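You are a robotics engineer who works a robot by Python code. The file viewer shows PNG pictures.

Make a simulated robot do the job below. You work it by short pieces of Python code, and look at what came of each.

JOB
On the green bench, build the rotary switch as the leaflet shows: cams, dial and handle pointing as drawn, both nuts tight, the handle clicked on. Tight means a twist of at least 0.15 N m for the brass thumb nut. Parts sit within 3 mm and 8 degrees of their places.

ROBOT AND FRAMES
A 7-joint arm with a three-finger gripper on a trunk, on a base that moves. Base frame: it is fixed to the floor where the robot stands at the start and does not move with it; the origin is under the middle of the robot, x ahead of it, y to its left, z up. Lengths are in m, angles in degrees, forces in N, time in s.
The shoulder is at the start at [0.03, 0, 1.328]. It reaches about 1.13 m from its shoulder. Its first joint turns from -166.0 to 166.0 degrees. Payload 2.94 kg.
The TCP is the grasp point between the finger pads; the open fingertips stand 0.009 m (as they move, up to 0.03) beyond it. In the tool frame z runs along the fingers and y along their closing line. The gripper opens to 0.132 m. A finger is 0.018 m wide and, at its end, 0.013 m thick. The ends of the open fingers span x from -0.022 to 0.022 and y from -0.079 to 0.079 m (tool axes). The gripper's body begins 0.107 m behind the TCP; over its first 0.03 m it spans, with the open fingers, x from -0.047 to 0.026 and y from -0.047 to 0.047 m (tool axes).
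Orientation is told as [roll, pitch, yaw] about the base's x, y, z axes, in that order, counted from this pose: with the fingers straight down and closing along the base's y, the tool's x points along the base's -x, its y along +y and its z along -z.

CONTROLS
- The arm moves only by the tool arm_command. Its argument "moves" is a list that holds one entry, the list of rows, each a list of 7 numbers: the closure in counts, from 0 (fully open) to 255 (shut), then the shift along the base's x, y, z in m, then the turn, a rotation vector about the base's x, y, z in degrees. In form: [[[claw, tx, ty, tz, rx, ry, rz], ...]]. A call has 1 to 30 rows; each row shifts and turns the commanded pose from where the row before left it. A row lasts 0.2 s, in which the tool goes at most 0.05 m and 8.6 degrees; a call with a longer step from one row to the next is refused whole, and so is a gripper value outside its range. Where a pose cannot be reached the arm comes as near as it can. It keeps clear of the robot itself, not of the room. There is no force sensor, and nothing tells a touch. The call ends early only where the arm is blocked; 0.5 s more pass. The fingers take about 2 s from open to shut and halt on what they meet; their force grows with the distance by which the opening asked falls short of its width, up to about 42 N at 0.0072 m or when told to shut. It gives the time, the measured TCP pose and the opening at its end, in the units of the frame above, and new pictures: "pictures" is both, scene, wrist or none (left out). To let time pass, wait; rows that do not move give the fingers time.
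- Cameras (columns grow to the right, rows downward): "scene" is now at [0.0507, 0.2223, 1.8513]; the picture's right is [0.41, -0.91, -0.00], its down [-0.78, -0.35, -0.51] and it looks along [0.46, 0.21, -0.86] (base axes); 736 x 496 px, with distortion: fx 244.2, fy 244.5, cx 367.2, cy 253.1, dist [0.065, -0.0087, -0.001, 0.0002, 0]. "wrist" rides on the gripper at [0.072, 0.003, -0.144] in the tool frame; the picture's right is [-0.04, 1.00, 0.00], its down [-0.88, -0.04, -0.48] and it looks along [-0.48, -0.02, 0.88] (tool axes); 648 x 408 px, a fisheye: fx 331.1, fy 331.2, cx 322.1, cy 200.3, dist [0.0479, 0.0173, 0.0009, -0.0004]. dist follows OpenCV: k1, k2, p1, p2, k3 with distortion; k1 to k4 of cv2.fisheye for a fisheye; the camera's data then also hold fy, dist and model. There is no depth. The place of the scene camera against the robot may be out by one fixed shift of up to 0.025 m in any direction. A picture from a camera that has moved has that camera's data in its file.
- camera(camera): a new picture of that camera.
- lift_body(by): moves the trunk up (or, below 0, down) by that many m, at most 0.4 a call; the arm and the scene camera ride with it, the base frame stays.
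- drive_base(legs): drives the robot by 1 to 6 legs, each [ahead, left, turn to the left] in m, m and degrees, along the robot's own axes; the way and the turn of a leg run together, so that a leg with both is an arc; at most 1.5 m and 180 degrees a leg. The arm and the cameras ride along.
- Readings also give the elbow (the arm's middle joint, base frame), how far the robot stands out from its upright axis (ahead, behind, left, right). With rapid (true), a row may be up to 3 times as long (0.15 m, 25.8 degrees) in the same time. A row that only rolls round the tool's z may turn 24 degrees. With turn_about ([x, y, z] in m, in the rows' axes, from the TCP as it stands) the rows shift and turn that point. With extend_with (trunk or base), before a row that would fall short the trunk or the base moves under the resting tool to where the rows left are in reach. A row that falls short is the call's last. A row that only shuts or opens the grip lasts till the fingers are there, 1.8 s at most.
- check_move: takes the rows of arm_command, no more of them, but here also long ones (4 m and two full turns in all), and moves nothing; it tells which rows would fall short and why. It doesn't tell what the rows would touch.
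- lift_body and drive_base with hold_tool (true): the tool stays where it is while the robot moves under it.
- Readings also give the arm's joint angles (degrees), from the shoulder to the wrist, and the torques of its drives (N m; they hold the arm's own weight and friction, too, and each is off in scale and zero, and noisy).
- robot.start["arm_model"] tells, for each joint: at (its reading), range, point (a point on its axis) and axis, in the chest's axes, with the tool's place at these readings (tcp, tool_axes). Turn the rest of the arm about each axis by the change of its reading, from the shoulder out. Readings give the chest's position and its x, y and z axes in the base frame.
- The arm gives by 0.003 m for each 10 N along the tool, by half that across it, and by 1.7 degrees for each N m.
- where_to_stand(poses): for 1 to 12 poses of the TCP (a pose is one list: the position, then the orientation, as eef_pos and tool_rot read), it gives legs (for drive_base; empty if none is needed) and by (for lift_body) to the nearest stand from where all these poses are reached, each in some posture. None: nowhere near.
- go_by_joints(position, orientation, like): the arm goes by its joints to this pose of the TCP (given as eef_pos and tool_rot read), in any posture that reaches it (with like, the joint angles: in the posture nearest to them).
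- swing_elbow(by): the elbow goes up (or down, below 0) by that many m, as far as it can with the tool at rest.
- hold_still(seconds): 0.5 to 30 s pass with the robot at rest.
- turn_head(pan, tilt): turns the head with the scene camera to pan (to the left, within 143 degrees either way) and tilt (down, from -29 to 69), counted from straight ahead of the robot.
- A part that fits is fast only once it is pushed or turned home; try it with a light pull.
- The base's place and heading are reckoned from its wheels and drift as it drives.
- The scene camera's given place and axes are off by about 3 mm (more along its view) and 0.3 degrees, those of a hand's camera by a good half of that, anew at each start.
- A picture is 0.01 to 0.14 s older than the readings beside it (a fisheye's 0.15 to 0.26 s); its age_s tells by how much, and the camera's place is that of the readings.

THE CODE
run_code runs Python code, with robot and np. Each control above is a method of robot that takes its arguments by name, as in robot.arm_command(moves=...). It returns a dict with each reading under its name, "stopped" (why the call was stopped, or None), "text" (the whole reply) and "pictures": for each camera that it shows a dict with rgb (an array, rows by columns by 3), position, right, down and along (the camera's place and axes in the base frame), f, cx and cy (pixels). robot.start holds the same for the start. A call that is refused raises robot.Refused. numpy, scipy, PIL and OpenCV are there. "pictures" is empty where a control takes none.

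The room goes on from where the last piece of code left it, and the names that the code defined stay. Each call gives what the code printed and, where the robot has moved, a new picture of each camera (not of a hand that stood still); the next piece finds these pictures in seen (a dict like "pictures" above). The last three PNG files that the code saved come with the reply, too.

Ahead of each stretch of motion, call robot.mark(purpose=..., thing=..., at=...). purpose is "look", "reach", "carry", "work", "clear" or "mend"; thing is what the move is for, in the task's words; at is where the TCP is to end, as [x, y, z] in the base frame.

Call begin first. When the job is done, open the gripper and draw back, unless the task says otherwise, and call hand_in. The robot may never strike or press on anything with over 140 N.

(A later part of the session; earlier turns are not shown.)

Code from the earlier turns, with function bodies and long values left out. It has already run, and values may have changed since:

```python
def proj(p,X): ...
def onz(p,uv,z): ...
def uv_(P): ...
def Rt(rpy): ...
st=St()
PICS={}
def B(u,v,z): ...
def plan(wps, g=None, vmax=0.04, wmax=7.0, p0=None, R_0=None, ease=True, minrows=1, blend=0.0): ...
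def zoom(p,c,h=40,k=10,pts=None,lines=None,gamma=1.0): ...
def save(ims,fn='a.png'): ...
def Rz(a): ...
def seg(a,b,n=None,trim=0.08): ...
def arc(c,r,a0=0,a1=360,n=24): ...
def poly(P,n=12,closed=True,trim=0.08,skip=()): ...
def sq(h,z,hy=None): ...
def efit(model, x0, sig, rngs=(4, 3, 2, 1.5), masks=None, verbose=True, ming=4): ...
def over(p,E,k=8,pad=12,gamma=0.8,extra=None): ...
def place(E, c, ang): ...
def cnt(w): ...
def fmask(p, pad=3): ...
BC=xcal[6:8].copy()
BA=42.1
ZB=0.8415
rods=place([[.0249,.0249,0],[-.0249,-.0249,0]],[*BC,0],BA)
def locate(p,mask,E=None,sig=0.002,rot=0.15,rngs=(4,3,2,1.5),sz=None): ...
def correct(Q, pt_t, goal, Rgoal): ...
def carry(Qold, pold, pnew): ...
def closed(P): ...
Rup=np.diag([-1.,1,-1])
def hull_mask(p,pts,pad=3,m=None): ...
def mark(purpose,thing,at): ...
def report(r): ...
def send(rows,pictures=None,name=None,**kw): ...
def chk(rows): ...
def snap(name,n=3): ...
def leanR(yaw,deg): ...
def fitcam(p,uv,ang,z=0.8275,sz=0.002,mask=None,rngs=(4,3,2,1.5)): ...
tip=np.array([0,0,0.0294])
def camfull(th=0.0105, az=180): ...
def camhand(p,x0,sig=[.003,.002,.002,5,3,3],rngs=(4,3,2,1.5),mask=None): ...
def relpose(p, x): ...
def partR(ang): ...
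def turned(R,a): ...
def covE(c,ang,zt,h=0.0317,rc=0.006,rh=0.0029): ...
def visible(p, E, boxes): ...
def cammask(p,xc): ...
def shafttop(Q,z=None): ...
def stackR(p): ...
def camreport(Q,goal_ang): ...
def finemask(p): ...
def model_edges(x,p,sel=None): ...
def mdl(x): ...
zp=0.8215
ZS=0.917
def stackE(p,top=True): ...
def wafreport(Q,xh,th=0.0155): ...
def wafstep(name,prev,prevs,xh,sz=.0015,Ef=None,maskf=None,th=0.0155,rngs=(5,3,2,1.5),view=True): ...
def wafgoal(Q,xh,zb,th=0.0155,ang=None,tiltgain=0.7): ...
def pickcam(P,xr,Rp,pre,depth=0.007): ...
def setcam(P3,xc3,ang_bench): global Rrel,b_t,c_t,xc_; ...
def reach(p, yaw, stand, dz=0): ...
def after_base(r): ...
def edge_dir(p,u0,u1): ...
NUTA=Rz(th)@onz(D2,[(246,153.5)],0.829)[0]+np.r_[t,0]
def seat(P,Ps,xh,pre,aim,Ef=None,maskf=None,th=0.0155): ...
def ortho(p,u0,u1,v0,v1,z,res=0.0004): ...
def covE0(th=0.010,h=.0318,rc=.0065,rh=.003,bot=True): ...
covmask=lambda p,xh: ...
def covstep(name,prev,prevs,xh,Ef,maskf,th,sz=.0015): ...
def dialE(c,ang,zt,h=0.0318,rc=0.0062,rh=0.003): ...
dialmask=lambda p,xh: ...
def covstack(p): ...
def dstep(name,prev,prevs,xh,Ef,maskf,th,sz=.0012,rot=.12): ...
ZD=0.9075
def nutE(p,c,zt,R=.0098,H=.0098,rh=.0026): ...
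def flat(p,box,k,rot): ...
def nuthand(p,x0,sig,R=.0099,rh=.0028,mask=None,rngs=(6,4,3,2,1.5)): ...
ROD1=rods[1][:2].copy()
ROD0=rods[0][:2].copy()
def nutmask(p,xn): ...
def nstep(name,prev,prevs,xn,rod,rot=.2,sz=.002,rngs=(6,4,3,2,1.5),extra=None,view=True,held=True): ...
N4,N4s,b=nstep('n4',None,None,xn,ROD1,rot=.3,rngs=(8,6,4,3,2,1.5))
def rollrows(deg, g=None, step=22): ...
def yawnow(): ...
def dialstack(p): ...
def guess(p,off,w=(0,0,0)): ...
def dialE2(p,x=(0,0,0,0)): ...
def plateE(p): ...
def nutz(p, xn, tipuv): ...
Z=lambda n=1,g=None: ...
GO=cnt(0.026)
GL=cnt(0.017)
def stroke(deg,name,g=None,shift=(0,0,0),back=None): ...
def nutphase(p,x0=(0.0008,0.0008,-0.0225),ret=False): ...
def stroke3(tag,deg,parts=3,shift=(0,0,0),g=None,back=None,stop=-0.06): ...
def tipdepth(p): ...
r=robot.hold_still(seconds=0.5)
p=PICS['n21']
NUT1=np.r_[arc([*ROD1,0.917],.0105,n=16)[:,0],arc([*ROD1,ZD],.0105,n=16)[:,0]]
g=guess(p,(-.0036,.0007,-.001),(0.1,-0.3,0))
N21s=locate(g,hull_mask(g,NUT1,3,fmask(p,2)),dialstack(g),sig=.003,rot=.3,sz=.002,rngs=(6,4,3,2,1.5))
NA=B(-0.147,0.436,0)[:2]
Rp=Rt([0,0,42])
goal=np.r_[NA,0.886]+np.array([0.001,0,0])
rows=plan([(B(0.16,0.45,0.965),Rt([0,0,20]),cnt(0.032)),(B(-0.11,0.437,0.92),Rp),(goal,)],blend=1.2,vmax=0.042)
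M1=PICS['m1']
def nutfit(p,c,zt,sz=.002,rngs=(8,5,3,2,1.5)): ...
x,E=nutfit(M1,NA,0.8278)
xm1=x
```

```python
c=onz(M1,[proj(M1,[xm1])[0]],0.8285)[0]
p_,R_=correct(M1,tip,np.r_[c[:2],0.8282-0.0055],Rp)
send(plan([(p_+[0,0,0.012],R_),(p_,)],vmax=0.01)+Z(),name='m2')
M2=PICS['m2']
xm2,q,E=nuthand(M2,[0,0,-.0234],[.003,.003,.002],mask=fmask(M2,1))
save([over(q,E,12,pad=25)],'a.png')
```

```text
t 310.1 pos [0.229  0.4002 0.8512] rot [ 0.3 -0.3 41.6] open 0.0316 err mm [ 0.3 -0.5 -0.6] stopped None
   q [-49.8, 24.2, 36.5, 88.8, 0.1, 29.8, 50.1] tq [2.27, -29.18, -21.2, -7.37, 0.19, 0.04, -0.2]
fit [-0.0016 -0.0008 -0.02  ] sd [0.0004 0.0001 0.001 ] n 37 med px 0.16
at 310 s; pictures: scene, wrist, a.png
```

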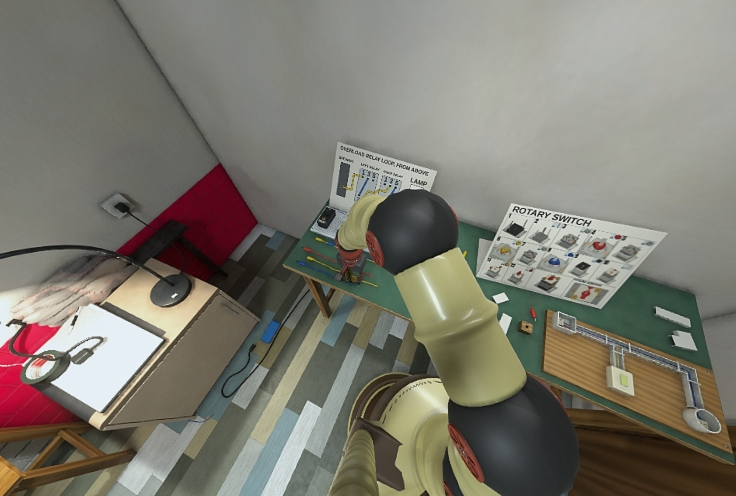

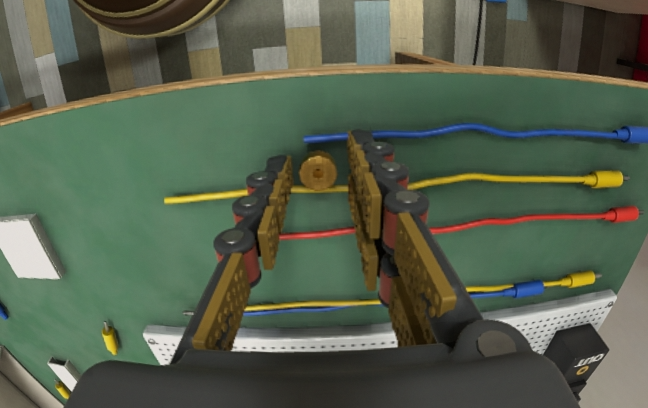

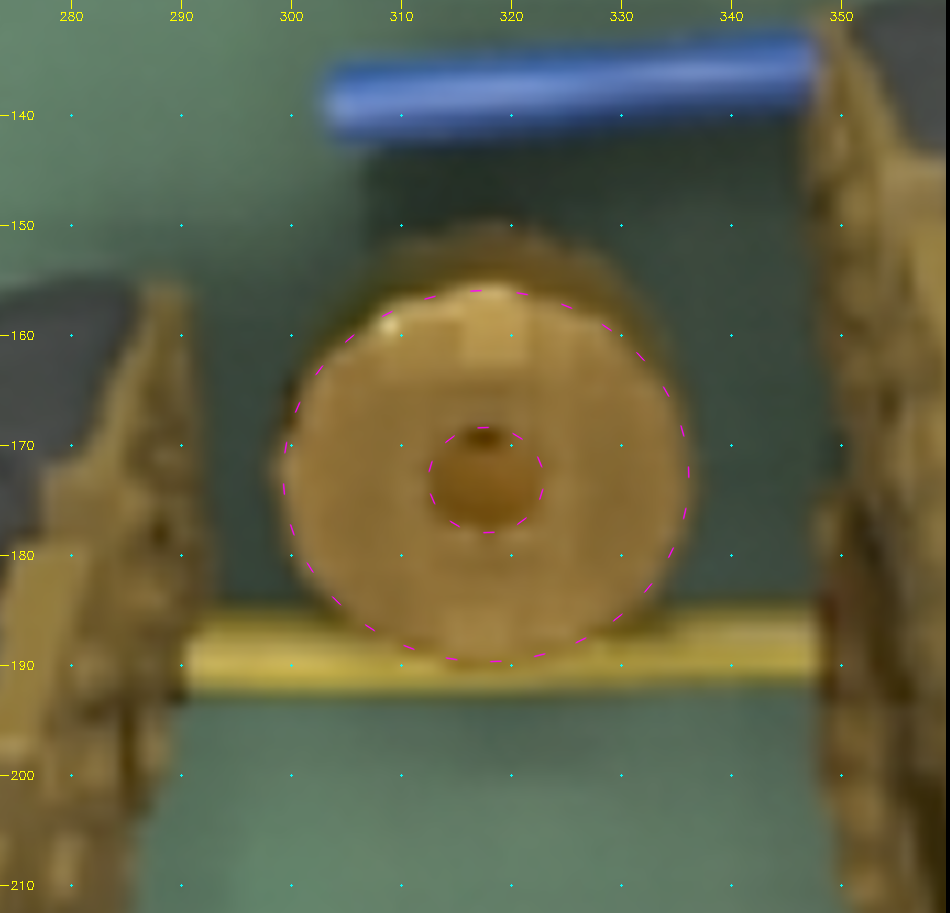

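```python
G2=cnt(0.0145)
send([[G2,0,0,0.0006,0,0,0],[G2,0,0,0,0,0,0]],name='m3')
M3=PICS['m3']
xm3,q,E=nuthand(M3,[0,0,-.0229],[.003,.003,.001],mask=fmask(M3,0))
save([over(q,E,12,pad=25)],'a.png')
```

```text
t 311.7 pos [0.2272 0.4021 0.8519] rot [ 0.2 -0.2 41.6] open 0.0198 err mm [-1.5  1.4 -0.5] stopped None
   q [-49.9, 24.1, 36.3, 88.8, 0.1, 30.2, 50.1] tq [1.89, -29.69, -21.2, -6.84, 0.13, 0.04, -0.2]
fit [-0.0007  0.0006 -0.0225] sd [0.0004 0.0001 0.0008] n 26 med px 0.22
at 312 s; pictures: scene, wrist, a.png
```

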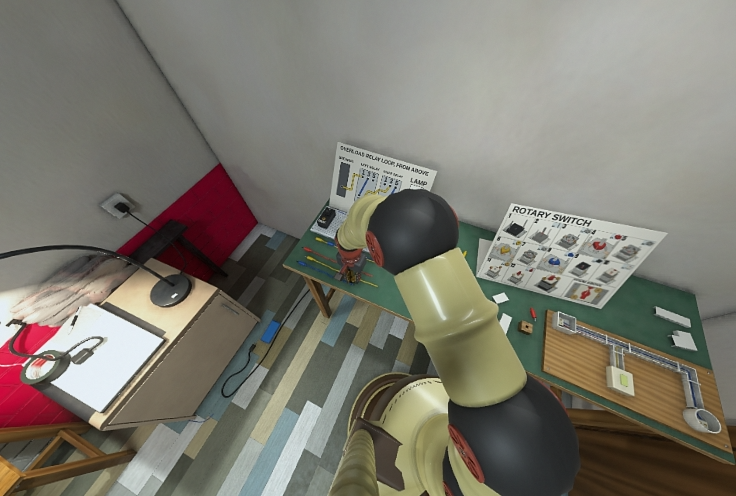

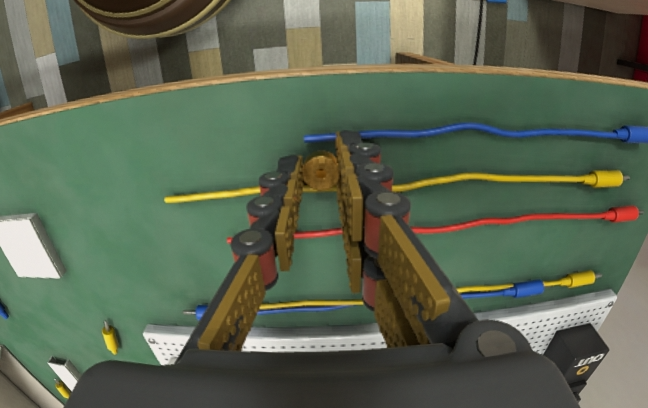

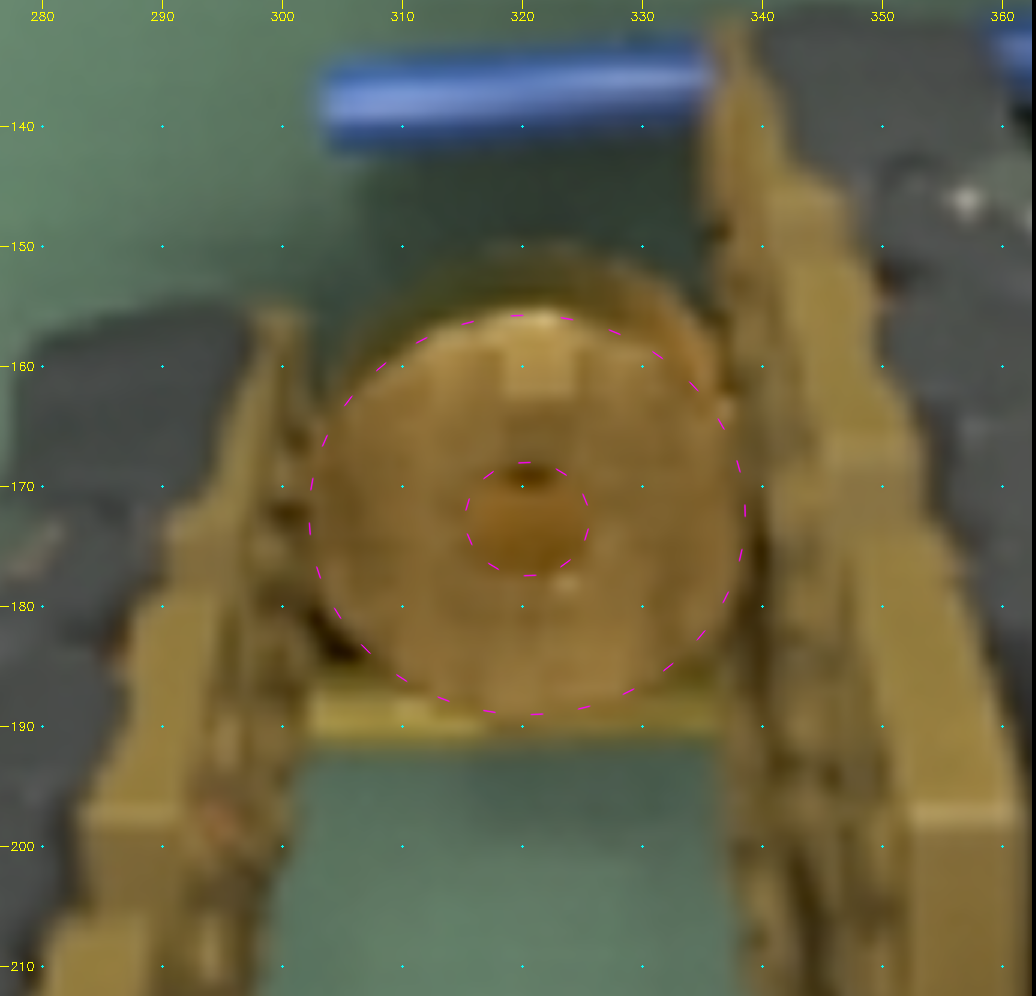

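```python
NH=0.009; xn=np.array([-0.0013,0.0007,-0.021])
yaw=31; Rg=Rt([0,0,yaw])
pg=np.r_[ROD0,0.9166+0.006+NH-xn[2]]-Rz(yaw)@np.r_[xn[:2],0]+np.array([0.003,-0.002,-0.0005])
wps=[(st.p+B(0.003,0,0.04),),(B(0.0,0.45,0.95),Rt([0,0,38])),(B(0.20,0.49,0.975),Rg),(pg+B(-0.012,-0.002,0.014),),(pg,)]
rows=plan(wps,vmax=0.04,blend=0.7)
print(len(rows)); assert chk(rows)
mark('carry','second thumb nut',np.r_[ROD0,0.942])
send(rows+Z(),name='m4')
p=PICS['m4']; g=guess(p,(-.003,.001,0),(0,0,0)); M4s=locate(g,hull_mask(g,NUT1,3,nutmask(p,xn)),dialstack(g),sig=.003,rot=.3,sz=.002,rngs=(8,6,4,3,2,1.5))
M4,M4s,b=nstep('m4',p,M4s,xn,ROD0,extra=NUT1)
Q=N21s; save([zoom(Q,proj(Q,[[*ROD0,0.913]])[0],(12,14),20,lines=[proj(Q,closed(arc([*ROD0,0.9166],.0016,n=16)[:,0])),proj(Q,closed(arc([*ROD0,ZD],.003,n=16)[:,0]))]),zoom(Q,proj(Q,[[*ROD1,0.9166]])[0],(20,20),14,lines=[proj(Q,closed(arc([*ROD1,0.9166],.0016,n=16)[:,0])),proj(Q,closed(arc([*ROD1,0.9166],.0099,n=24)[:,0]))])],'b.png')
```

```text
15
every row is in reach
t 315.3 pos [0.5776 0.1148 0.9544] rot [-0.   0.1 30.9] open 0.0198 err mm [-1.8  0.4  2.3] stopped None
   q [2.6, 0.7, 37.4, 110.2, 0.2, 31.6, 8.3] tq [1.46, -19.02, -18.97, -7.55, 0.02, 0.17, -0.14]
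fit [ 0.0013  0.0019 -0.0006 -0.9448  1.041  -0.2696] sd [0.0001 0.0002 0.0004 0.1053 0.1018 0.1682] n 59 med px 0.21
tcp [0.5755 0.1172 0.9535] cmd [0.5794 0.1145 0.9521] true-cmd mm [-3.9  2.7  1.4] rpy [-0.25  1.51 30.62]
fit [ 0.0001  0.0001 -0.     -0.1437  0.076  -0.1034] sd [0.0001 0.0002 0.0004 0.0908 0.0891 0.1355] n 61 med px 0.15
tcp [0.5756 0.1173 0.9534] cmd [0.5794 0.1145 0.9521] true-cmd mm [-3.8  2.8  1.3] rpy [-0.34  1.65 30.52]
fit [-0.0007  0.0007 -0.021 ] sd [0.0002 0.0001 0.0004] n 28 med px 0.25
nut bottom z 0.9235 (6.9 mm above tip) offset uv mm [-1.09 -0.36] tilt [1.25 1.13]
at 315 s; pictures: scene, wrist, a.png, b.png
```

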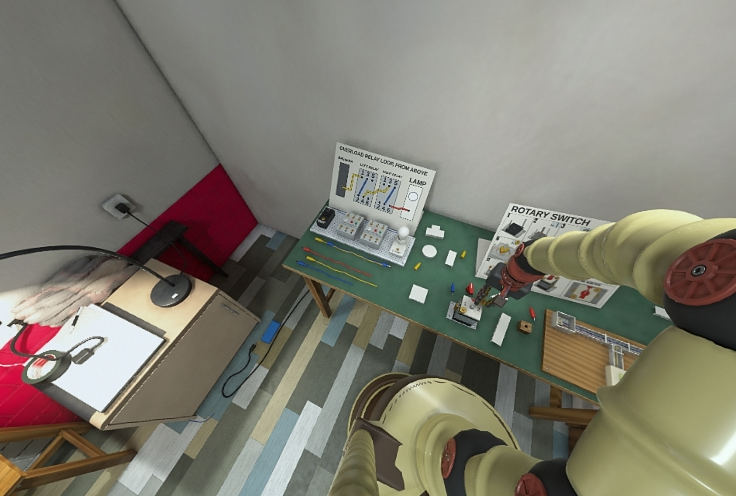

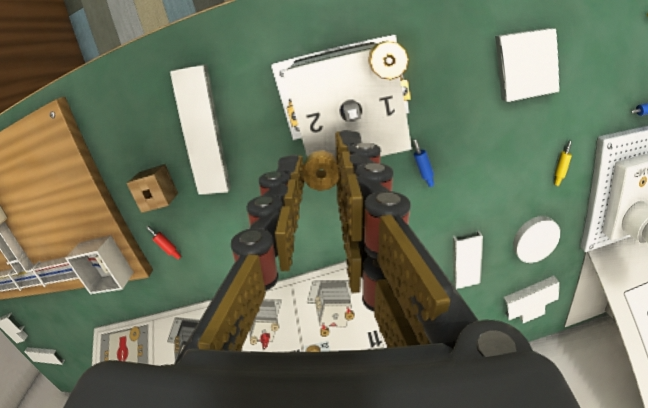

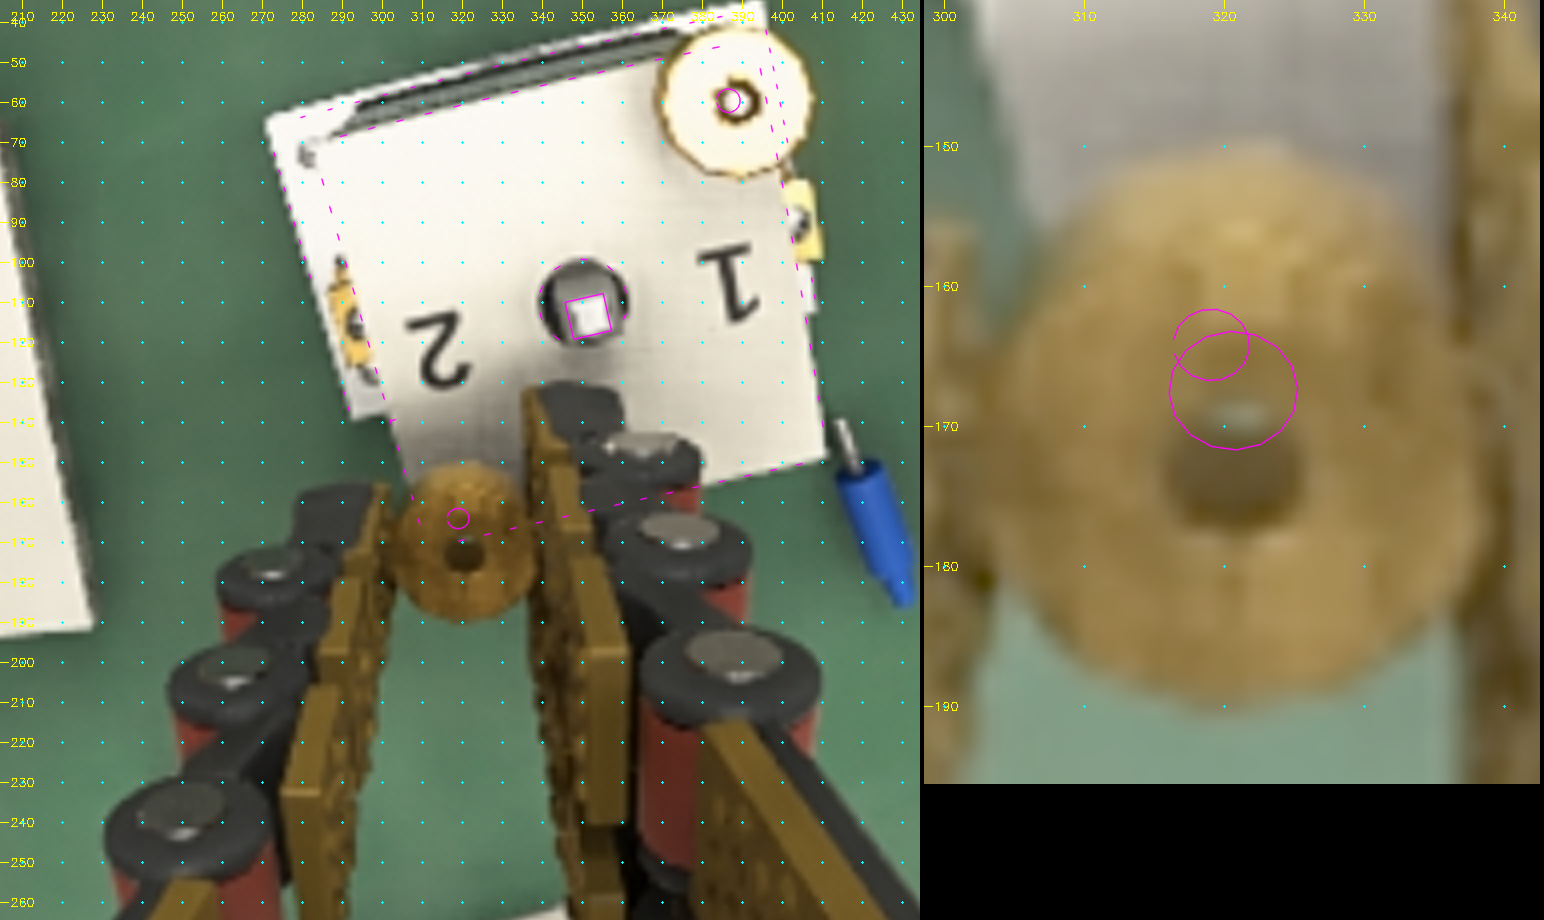

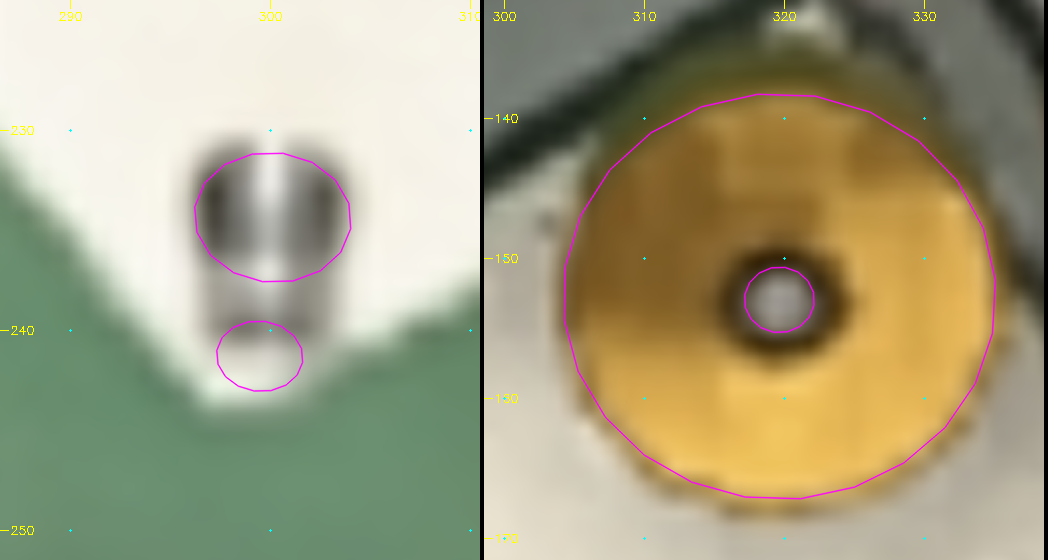

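```python
def topstack(p,nuts=(1,),shaft=True):
    h=.0318
    E=[place(np.concatenate([poly(sq(h,ZD),14),arc([0,0,ZD],.0064,n=10)]),[*BC,0],BA)]
    boxes=[(BC,BA,.0045,.0045,ZD,.917)]+[(rods[i],BA,.0095,.0095,ZD,0.9163) for i in nuts]
    E=[visible(p,E[0],boxes)]
    PL=place(np.concatenate([seg([s*.0515,-.030,zp],[s*.0515,.030,zp],10) for s in (-1,1)]),[*BC,0],BA)
    E.append(visible(p,PL,[(BC,BA,.035,.035,zp+.001,ZD),(BC,BA,.046,.010,ZB,0.889)]+boxes))
    for i in nuts: E+=[arc([*rods[i][:2],0.9166],.0100,n=20),arc([*rods[i][:2],0.9166],.0028,n=8)]
    if shaft: E.append(place(poly(sq(.0024,ZS),2),[*BC,0],BA))
    return np.concatenate(E)
def mstep(name,prev,prevs,xn,rod,rot=.15,sz=.0015,rngs=(5,3,2,1.5)):
    p=PICS[name]; g=guess(p,(-.003,.001,0),(0,0.1,0)) if prev is None else carry(prevs,prev,p); m=nutmask(p,xn)
    Q=locate(g,m,topstack(g),sig=.003,rot=rot,sz=sz,rngs=rngs)
    x2,q,E=nuthand(p,xn,[.001,.001,.0003],mask=fmask(p,0),rngs=(3,2,1.5))
    Rh=Q['Rt']@Rup.T; b=Q['T']+Rh@(np.array(x2)-[0,0,NH])
    print('nut bottom z %.4f (%.1f mm above tip)'%(b[2],(b[2]-0.9166)*1000),'offset uv mm',((uv_(b)-uv_(rod))*1000).round(2),'tilt',np.degrees(Rh[:2,2]).round(2))
    rl=[proj(Q,place(arc([0,0,0.9166],.0016,n=16)[:,0],[*r[:2],0],BA)) for r in rods]
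    save([zoom(Q,(340,115),(85,85),6,lines=rl+[proj(Q,np.array([e[0],e[0]+(e[1]-e[0])/np.linalg.norm(e[1]-e[0])*0.001])) for e in topstack(Q)]),zoom(Q,(321,168),(20,28),14,gamma=.6,lines=rl+[proj(q,closed(arc(np.array(x2)-[0,0,NH],.0026,n=16)[:,0]))])],'a.png')
    return p,Q,b
M4,M4s,b=mstep('m4',None,None,xn,ROD0,rngs=(8,5,3,2,1.5))
```

```text
fit [ 0.0009  0.0013 -0.0011  0.0693  0.004   0.1299] sd [0.0001 0.0002 0.0004 0.1214 0.132  0.1134] n 77 med px 0.33
tcp [0.5752 0.1166 0.953 ] cmd [0.5794 0.1145 0.9521] true-cmd mm [-4.3  2.2  0.9] rpy [ 0.14  0.18 31.03]
fit [-0.0007  0.0007 -0.021 ] sd [0.0002 0.0001 0.0003] n 28 med px 0.26
nut bottom z 0.9230 (6.4 mm above tip) offset uv mm [-0.97 -0.36] tilt [ 0.23 -0.02]
at 315 s; pictures: a.png
```

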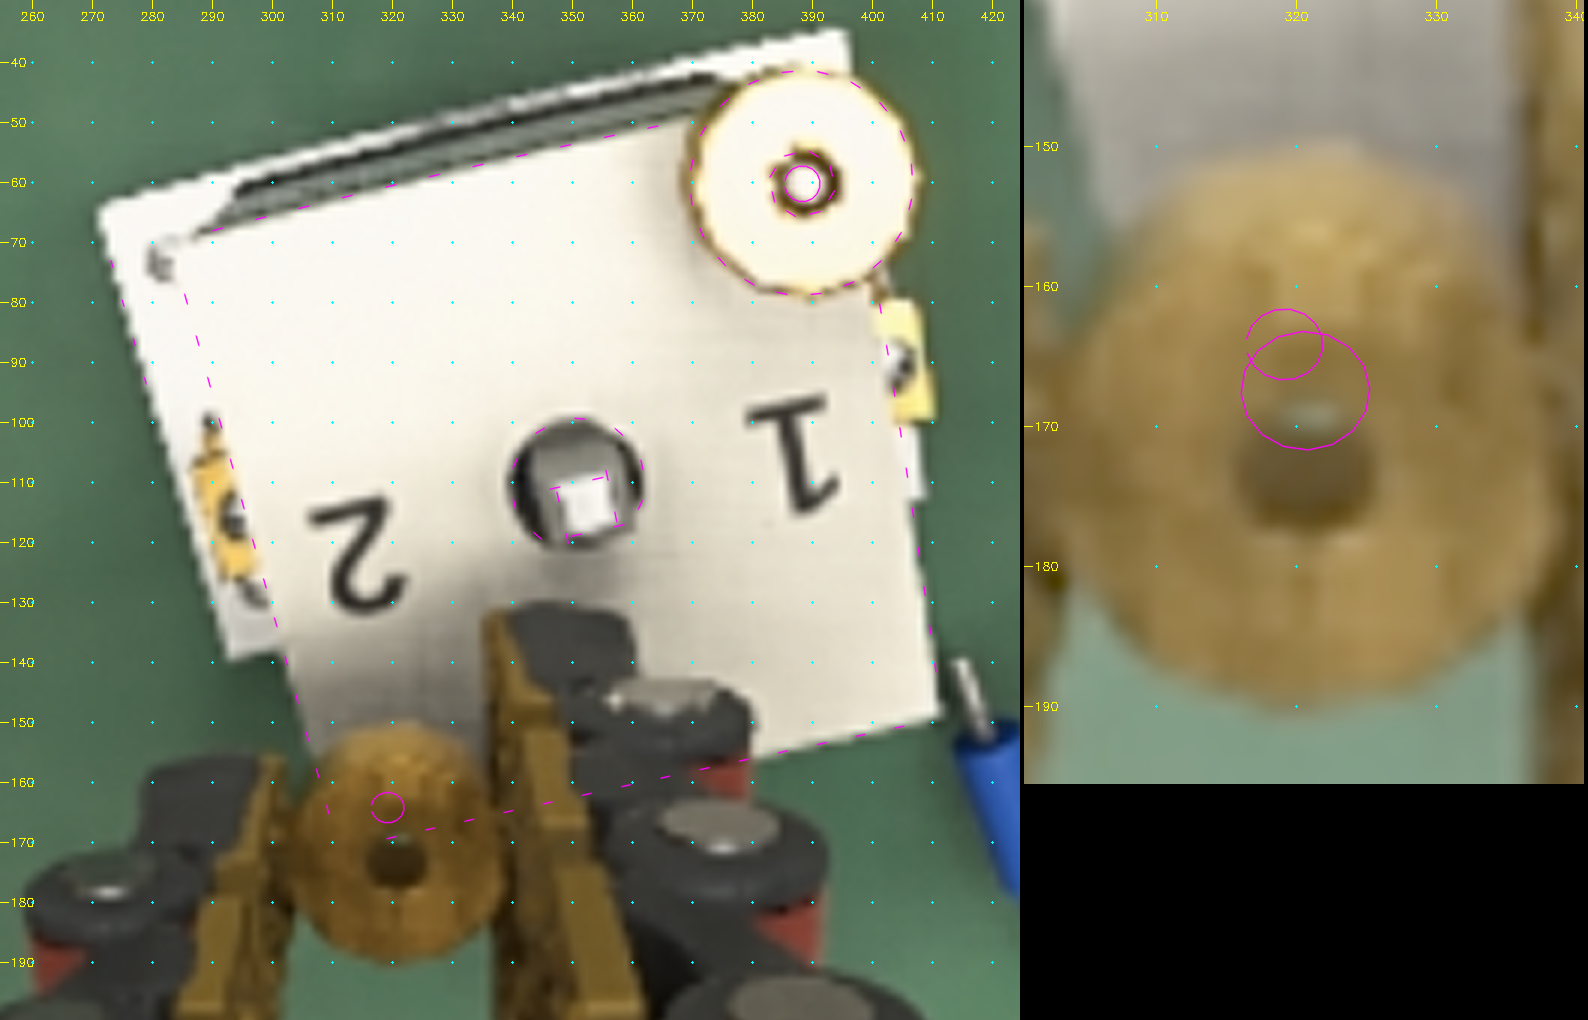

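```python
xn=np.array([-0.0008,0.0007,-0.021])
d=B(0.0006,0.0003,0)
send(plan([(st.p+d+[0,0,-0.002],),(st.p+d+[0,0,-0.0052],)],vmax=0.002)+Z(),name='m5')
M5,M5s,b=mstep('m5',M4,M4s,xn,ROD0)
```

```text
t 316.5 pos [0.5786 0.1153 0.9488] rot [ 0.1  0.2 30.9] open 0.0198 err mm [-1.4  1.1  1.9] stopped None
   q [2.9, 1.4, 37.7, 109.8, 0.4, 31.1, 7.9] tq [2.64, -19.58, -19.2, -7.82, -0.09, 0.03, -0.21]
fit [-0.0002 -0.0011  0.0001  0.0079 -0.0293  0.0999] sd [0.0001 0.0002 0.0004 0.1246 0.1334 0.1142] n 76 med px 0.36
tcp [0.5765 0.1164 0.9473] cmd [0.5801 0.1142 0.9469] true-cmd mm [-3.5  2.1  0.4] rpy [ 0.19  0.29 31.07]
fit [-0.0008  0.0007 -0.0209] sd [0.0002 0.0001 0.0003] n 29 med px 0.31
nut bottom z 0.9173 (0.7 mm above tip) offset uv mm [0.05 0.32] tilt [ 0.35 -0.01]
at 317 s; pictures: scene, wrist, a.png
```

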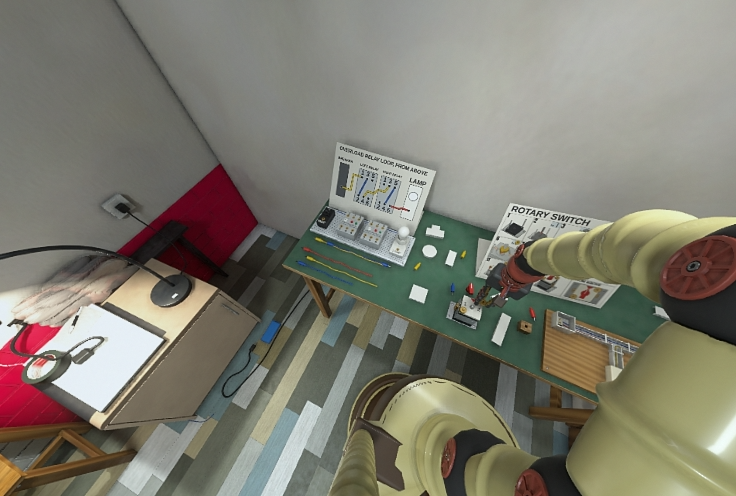

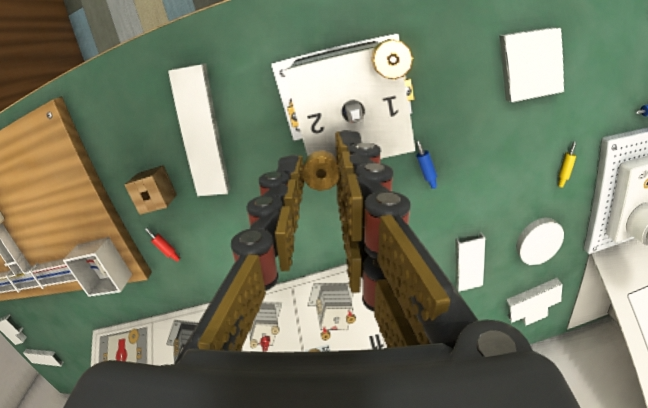

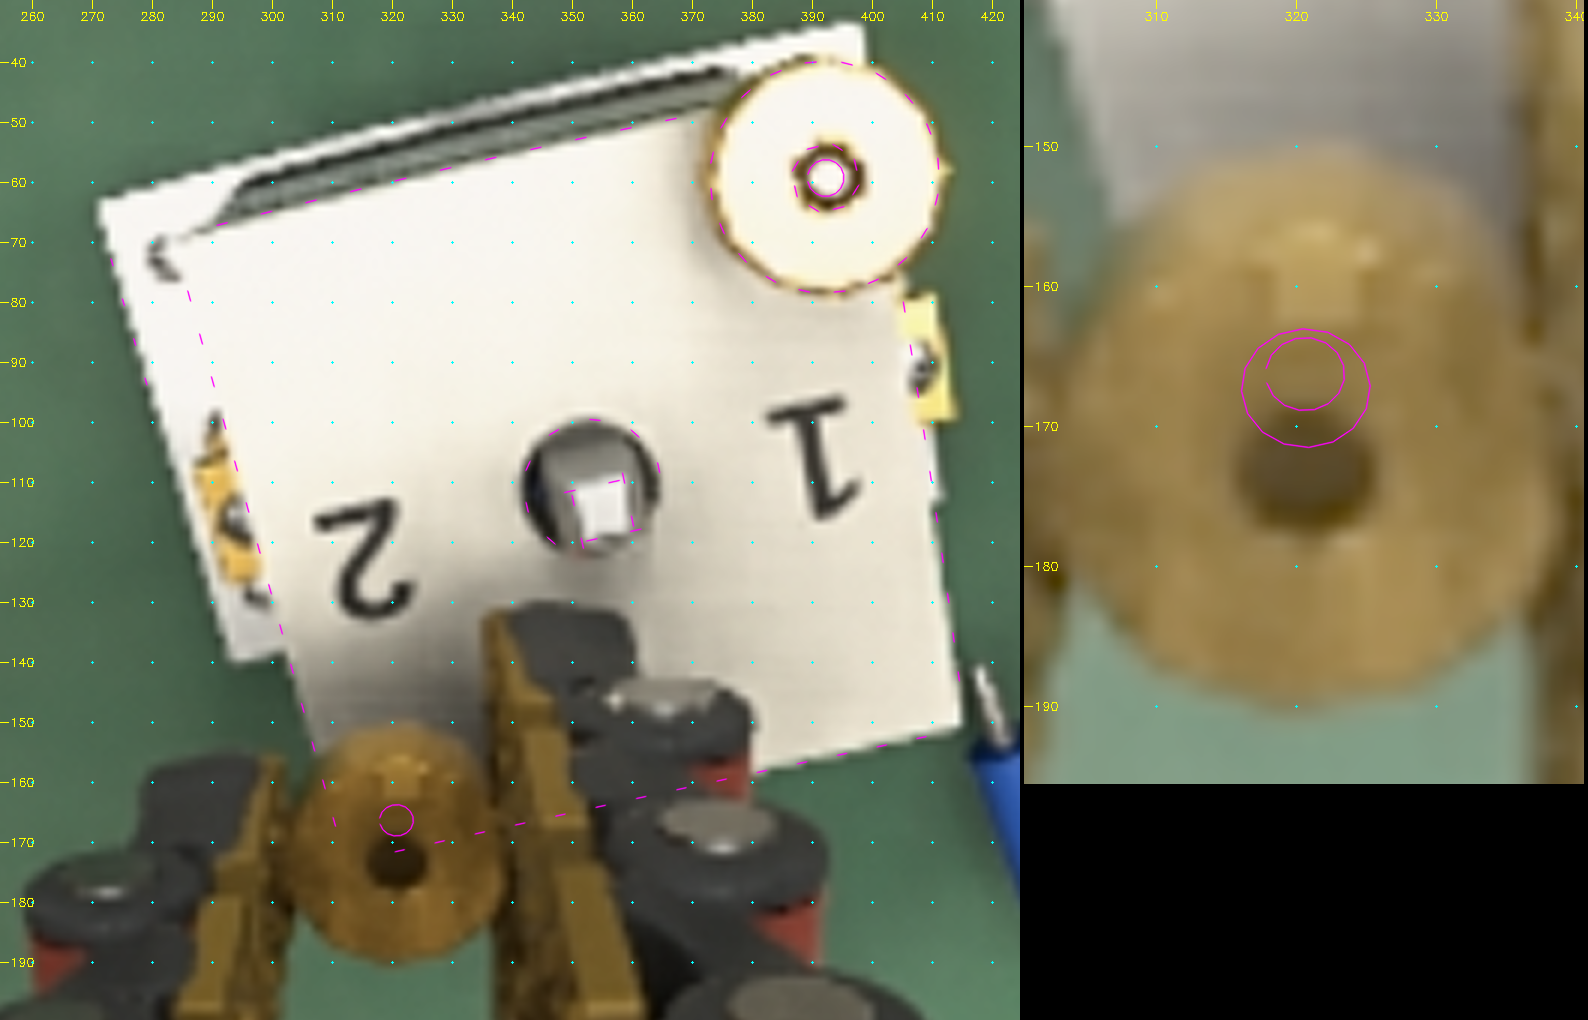

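```python
d=B(-0.0003,-0.0001,0)
send(plan([(st.p+d+[0,0,-0.0068],)],vmax=0.0018)+Z(),name='m6')
M6,M6s,b=mstep('m6',M5,M5s,xn,ROD0)
```

```text
t 318.0 pos [0.5784 0.1148 0.9456] rot [ 0.1  0.2 30.9] open 0.0198 err mm [-1.3  0.5  5.5] stopped None
   q [2.8, 1.9, 37.9, 109.5, 0.3, 30.8, 8.1] tq [2.42, -16.23, -17.02, -7.34, 0.07, -0.78, -0.22]
fit [-0.0006  0.0006 -0.0003 -0.0348 -0.0631  0.0763] sd [0.0001 0.0002 0.0004 0.1258 0.1353 0.1137] n 76 med px 0.38
tcp [0.5756 0.1167 0.9446] cmd [0.5798 0.1144 0.9401] true-cmd mm [-4.2  2.3  4.5] rpy [ 0.09  0.2  31.2 ]
fit [-0.0009  0.0008 -0.0209] sd [0.0002 0.0001 0.0003] n 29 med px 0.28
nut bottom z 0.9146 (-2.0 mm above tip) offset uv mm [-0.82 -0.15] tilt [0.21 0.03]
at 318 s; pictures: scene, wrist, a.png
```

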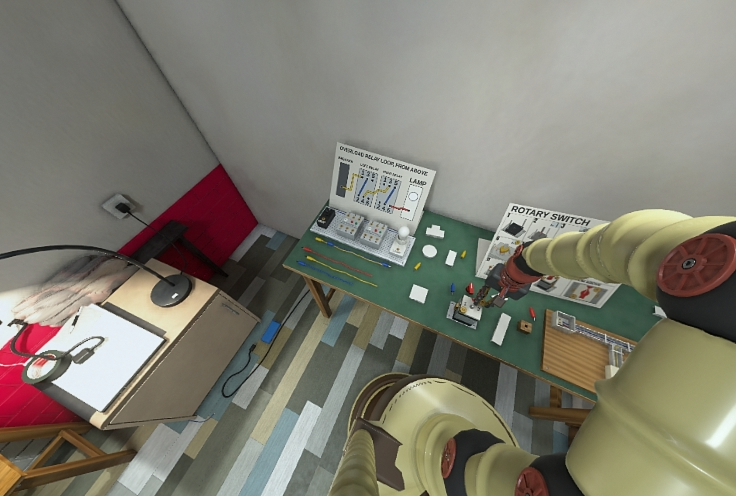

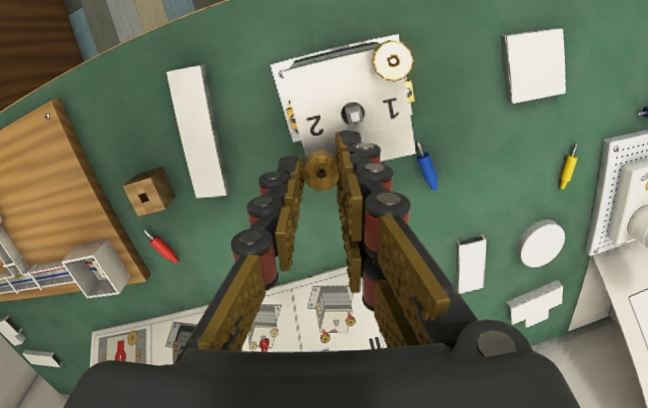

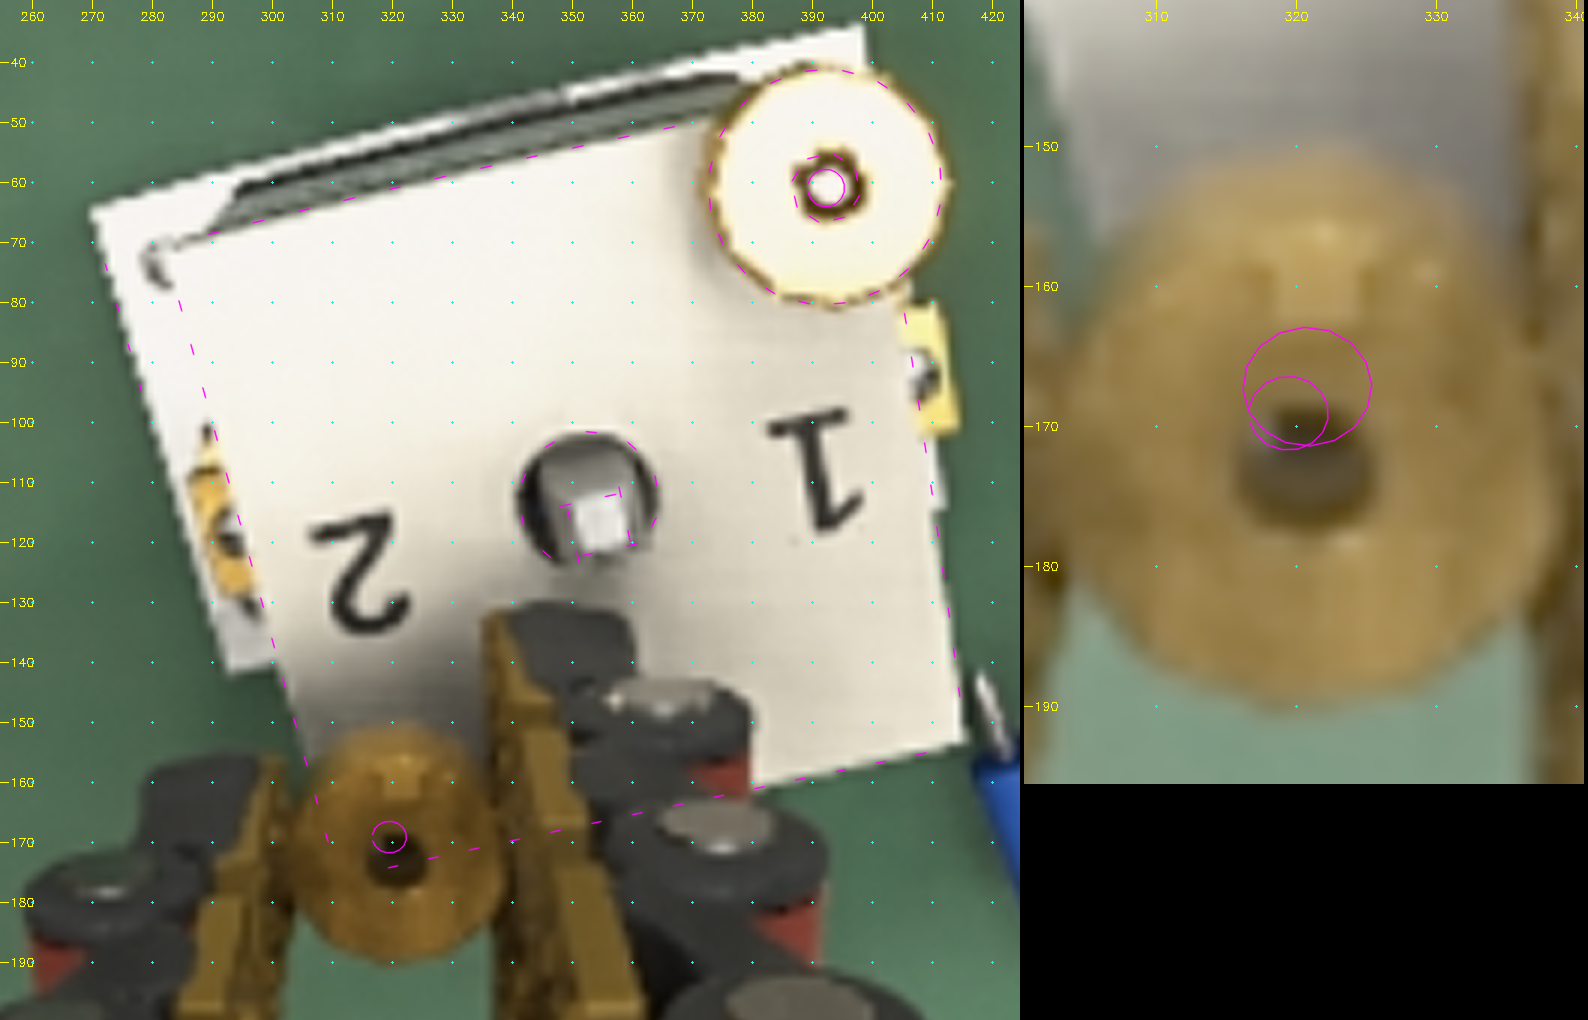

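```python
mark('work','second thumb nut',st.p)
send([[st.g,*np.round(B(-0.0002,-0.0007,0.001),6),0,0,0]]+rollrows(80)+Z(),name='m7')
p=PICS['m7']; g=guess(p,(-.003,.001,-.001),(0,0.1,0)); M7s=locate(g,nutmask(p,xn),topstack(g),sig=.003,rot=.2,sz=.0015,rngs=(6,4,3,2,1.5))
print(tipdepth(p))
save([over(M7s,topstack(M7s),5),zoom(p,(321,172),(20,26),14,gamma=.6)],'a.png')
```

```text
t 319.7 pos [0.5777 0.1138 0.944 ] rot [ -0.2  -0.1 -49.1] open 0.0198 err mm [-1.5 -0.2  2.9] stopped None
   q [2.7, 1.8, 37.8, 109.8, 0.0, 30.6, 88.5] tq [3.03, -17.2, -18.13, -8.13, 0.0, -0.95, -0.21]
fit [0.0002 0.0002 0.0001 0.1343 0.3312 0.2579] sd [0.0001 0.0002 0.0004 0.142  0.1567 0.1197] n 83 med px 0.29
tcp [0.5744 0.1152 0.944 ] cmd [0.5791 0.114  0.9411] true-cmd mm [-4.7  1.1  2.9] rpy [ -0.48   0.34 -48.86]
(array([320.54, 173.26]), array([-0.3 , -2.88]))
at 320 s; pictures: scene, wrist, a.png
```

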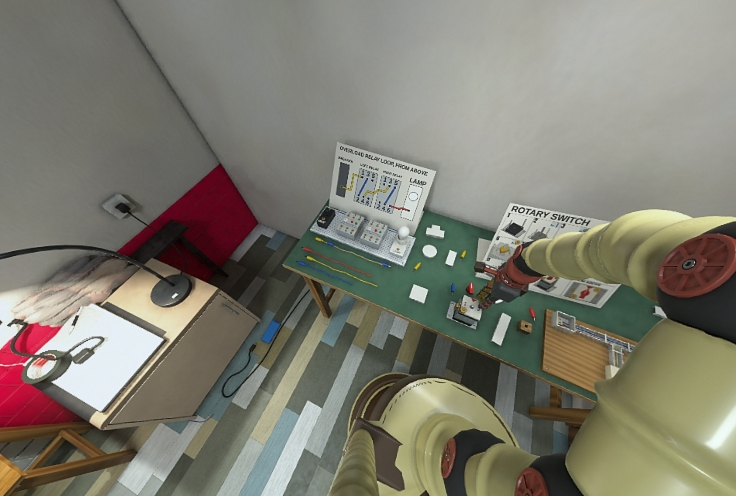

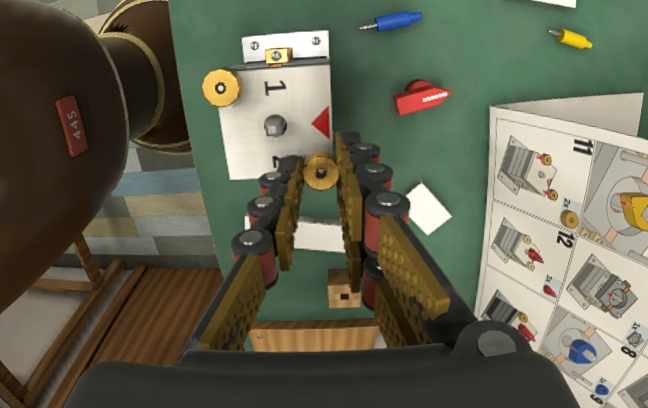

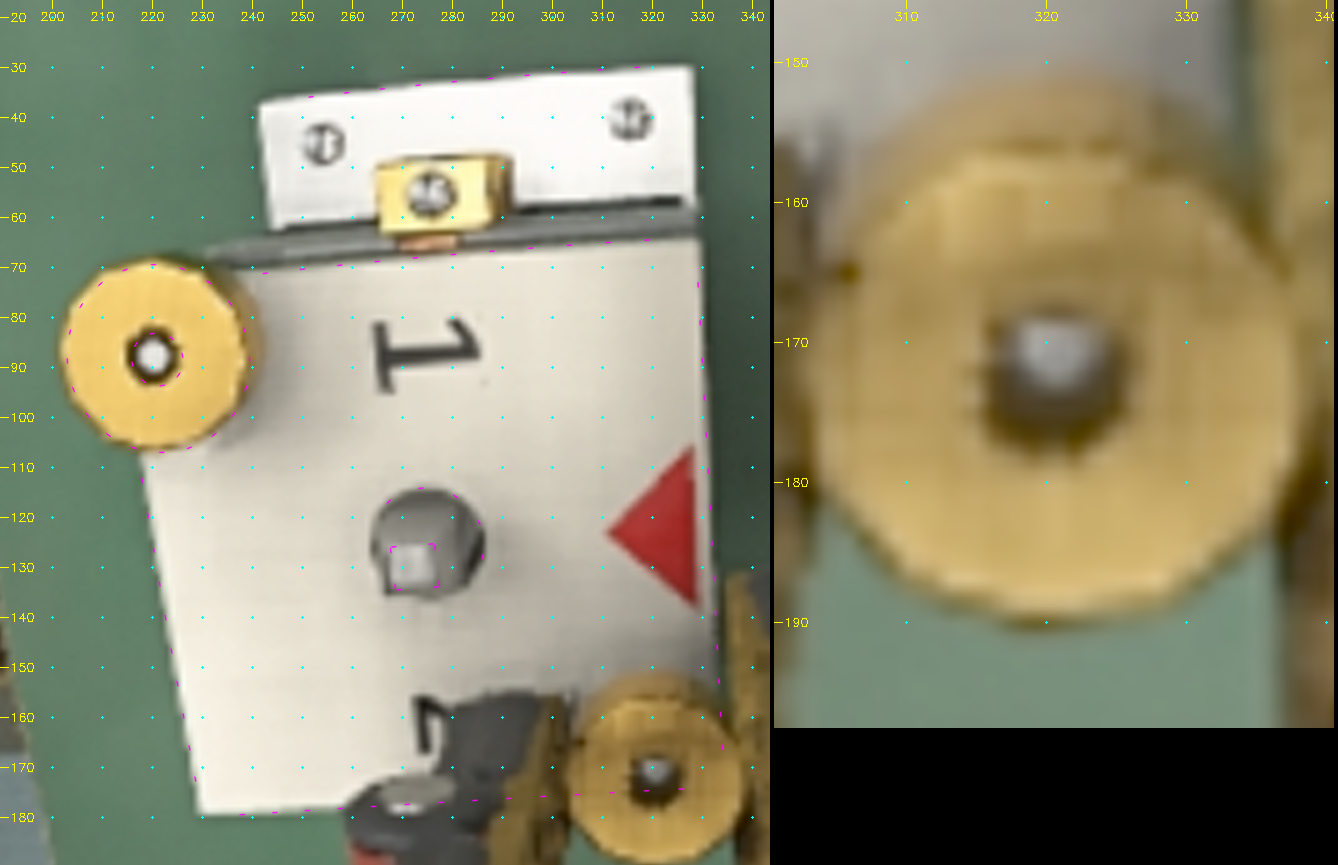

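```python
send([[st.g,*np.round(B(-0.0004,-0.0006,0),6),0,0,0]]+rollrows(80)+Z(),name='m8')
p=PICS['m8']; print(tipdepth(p),nutphase(p)[1][1])
save([zoom(p,(321,172),(20,26),14,gamma=.6)],'a.png')
```

```text
t 321.3 pos [0.5764 0.1163 0.9444] rot [  -0.3    0.3 -128.8] open 0.0195 err mm [-2.   2.4  3.3] stopped None
   q [2.9, 1.5, 37.9, 110.2, 1.0, 29.9, 167.0] tq [3.28, -17.11, -17.77, -7.01, -0.57, -0.43, -0.21]
(array([320.79, 174.15]), array([ 1.24, -5.59])) (12, np.float64(0.164), np.float64(-11.6))
at 321 s; pictures: scene, wrist, a.png
```

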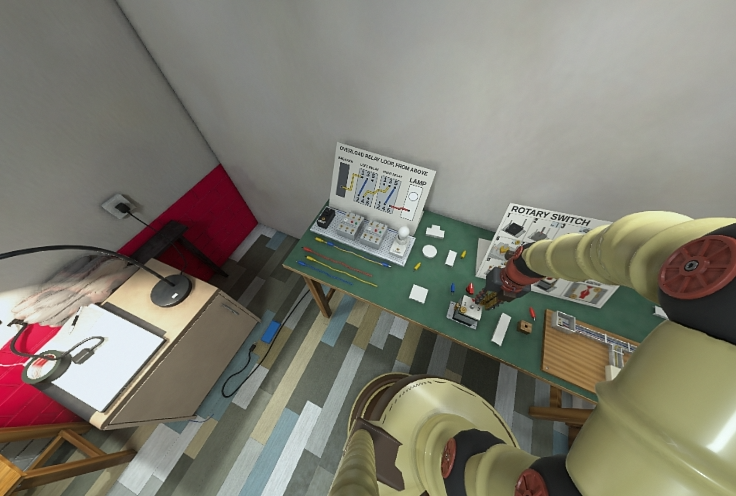

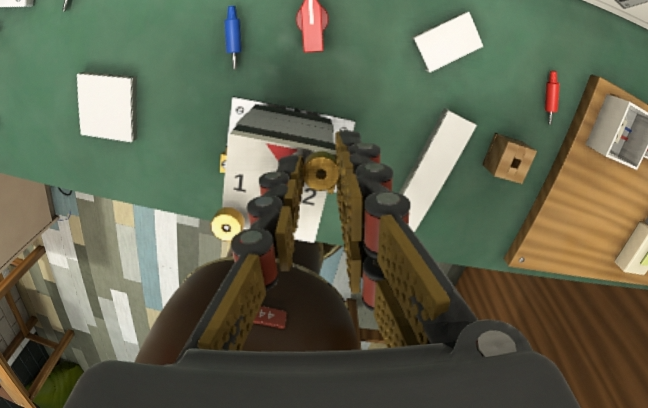

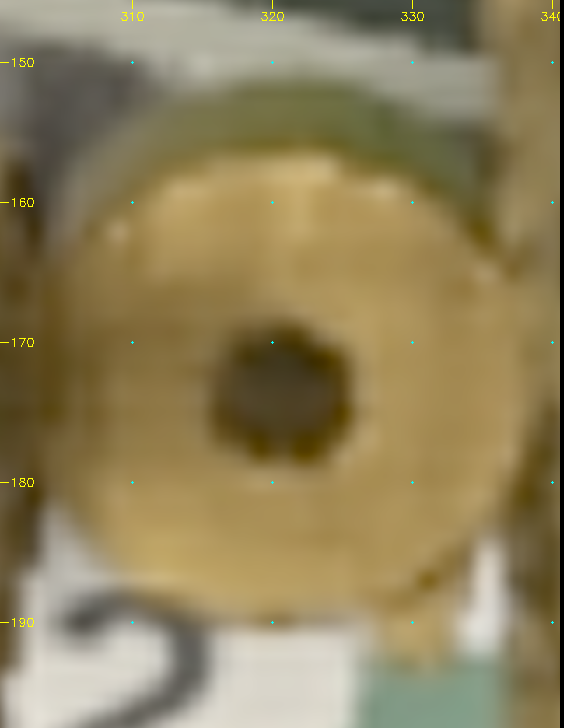

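```python
def stroke2(deg,name,shift=(0,0,0),g=None,mid=False):
    g=GL if g is None else g
    rows=[[GO,0,0,0,0,0,0]]
    if np.any(shift): rows+=[[GO,*np.round(shift,6),0,0,0]]
    rows+=rollrows(-deg,GO,step=23.5)+[[g,0,0,0,0,0,0]]
    if mid:
        send(rows+rollrows(deg/2,g,step=23.5)+Z(1,g),name=name+'m'); p=PICS[name+'m']; print('   mid',tipdepth(p),nutphase(p)[1][1])
        send(rollrows(deg/2,g,step=23.5)+Z(1,g),name=name)
    else: send(rows+rollrows(deg,g,step=23.5)+Z(1,g),name=name)
    return PICS[name]
stroke2(160,'m9',shift=B(-0.0001,-0.0003,0))
stroke2(160,'m10')
stroke2(160,'m11',mid=True)
save([zoom(PICS[k],(321,172),(20,26),12,gamma=.6) for k in ('m7','m11m','m11')],'a.png')
```

```text
t 326.9 pos [0.5777 0.1149 0.9415] rot [  -0.2    0.3 -129. ] open 0.0195 err mm [-0.4  1.1  0.4] stopped None
   q [2.8, 1.6, 38.1, 110.2, 0.6, 29.6, 167.8] tq [3.49, -19.96, -18.74, -6.43, -0.43, 0.62, -0.14]
t 332.5 pos [0.5773 0.1153 0.9418] rot [  -0.2    0.2 -129.4] open 0.0192 err mm [-0.8  1.5  0.7] stopped None
   q [2.7, 1.4, 38.3, 110.1, 0.8, 29.8, 167.9] tq [3.32, -19.79, -19.13, -6.83, -0.38, 0.51, -0.14]
t 337.1 pos [0.5779 0.1159 0.941 ] rot [ -0.    0.5 -49. ] open 0.0193 err mm [-0.2  2.1 -0.1] stopped None
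   q [2.9, 1.5, 38.3, 109.9, 1.3, 30.1, 87.0] tq [3.83, -19.13, -18.46, -6.41, -0.49, 0.32, -0.17]
   mid (array([319.66, 176.07]), array([ 0.21, -2.24])) (12, np.float64(0.127), np.float64(-13.6))
t 338.4 pos [0.5783 0.1158 0.9409] rot [   0.1    0.5 -129. ] open 0.0193 err mm [ 0.2  2.  -0.2] stopped None
   q [2.7, 1.3, 38.4, 110.2, 0.2, 29.4, 168.1] tq [3.98, -19.24, -17.5, -5.03, -0.45, 0.74, -0.19]
at 338 s; pictures: scene, wrist, a.png
```

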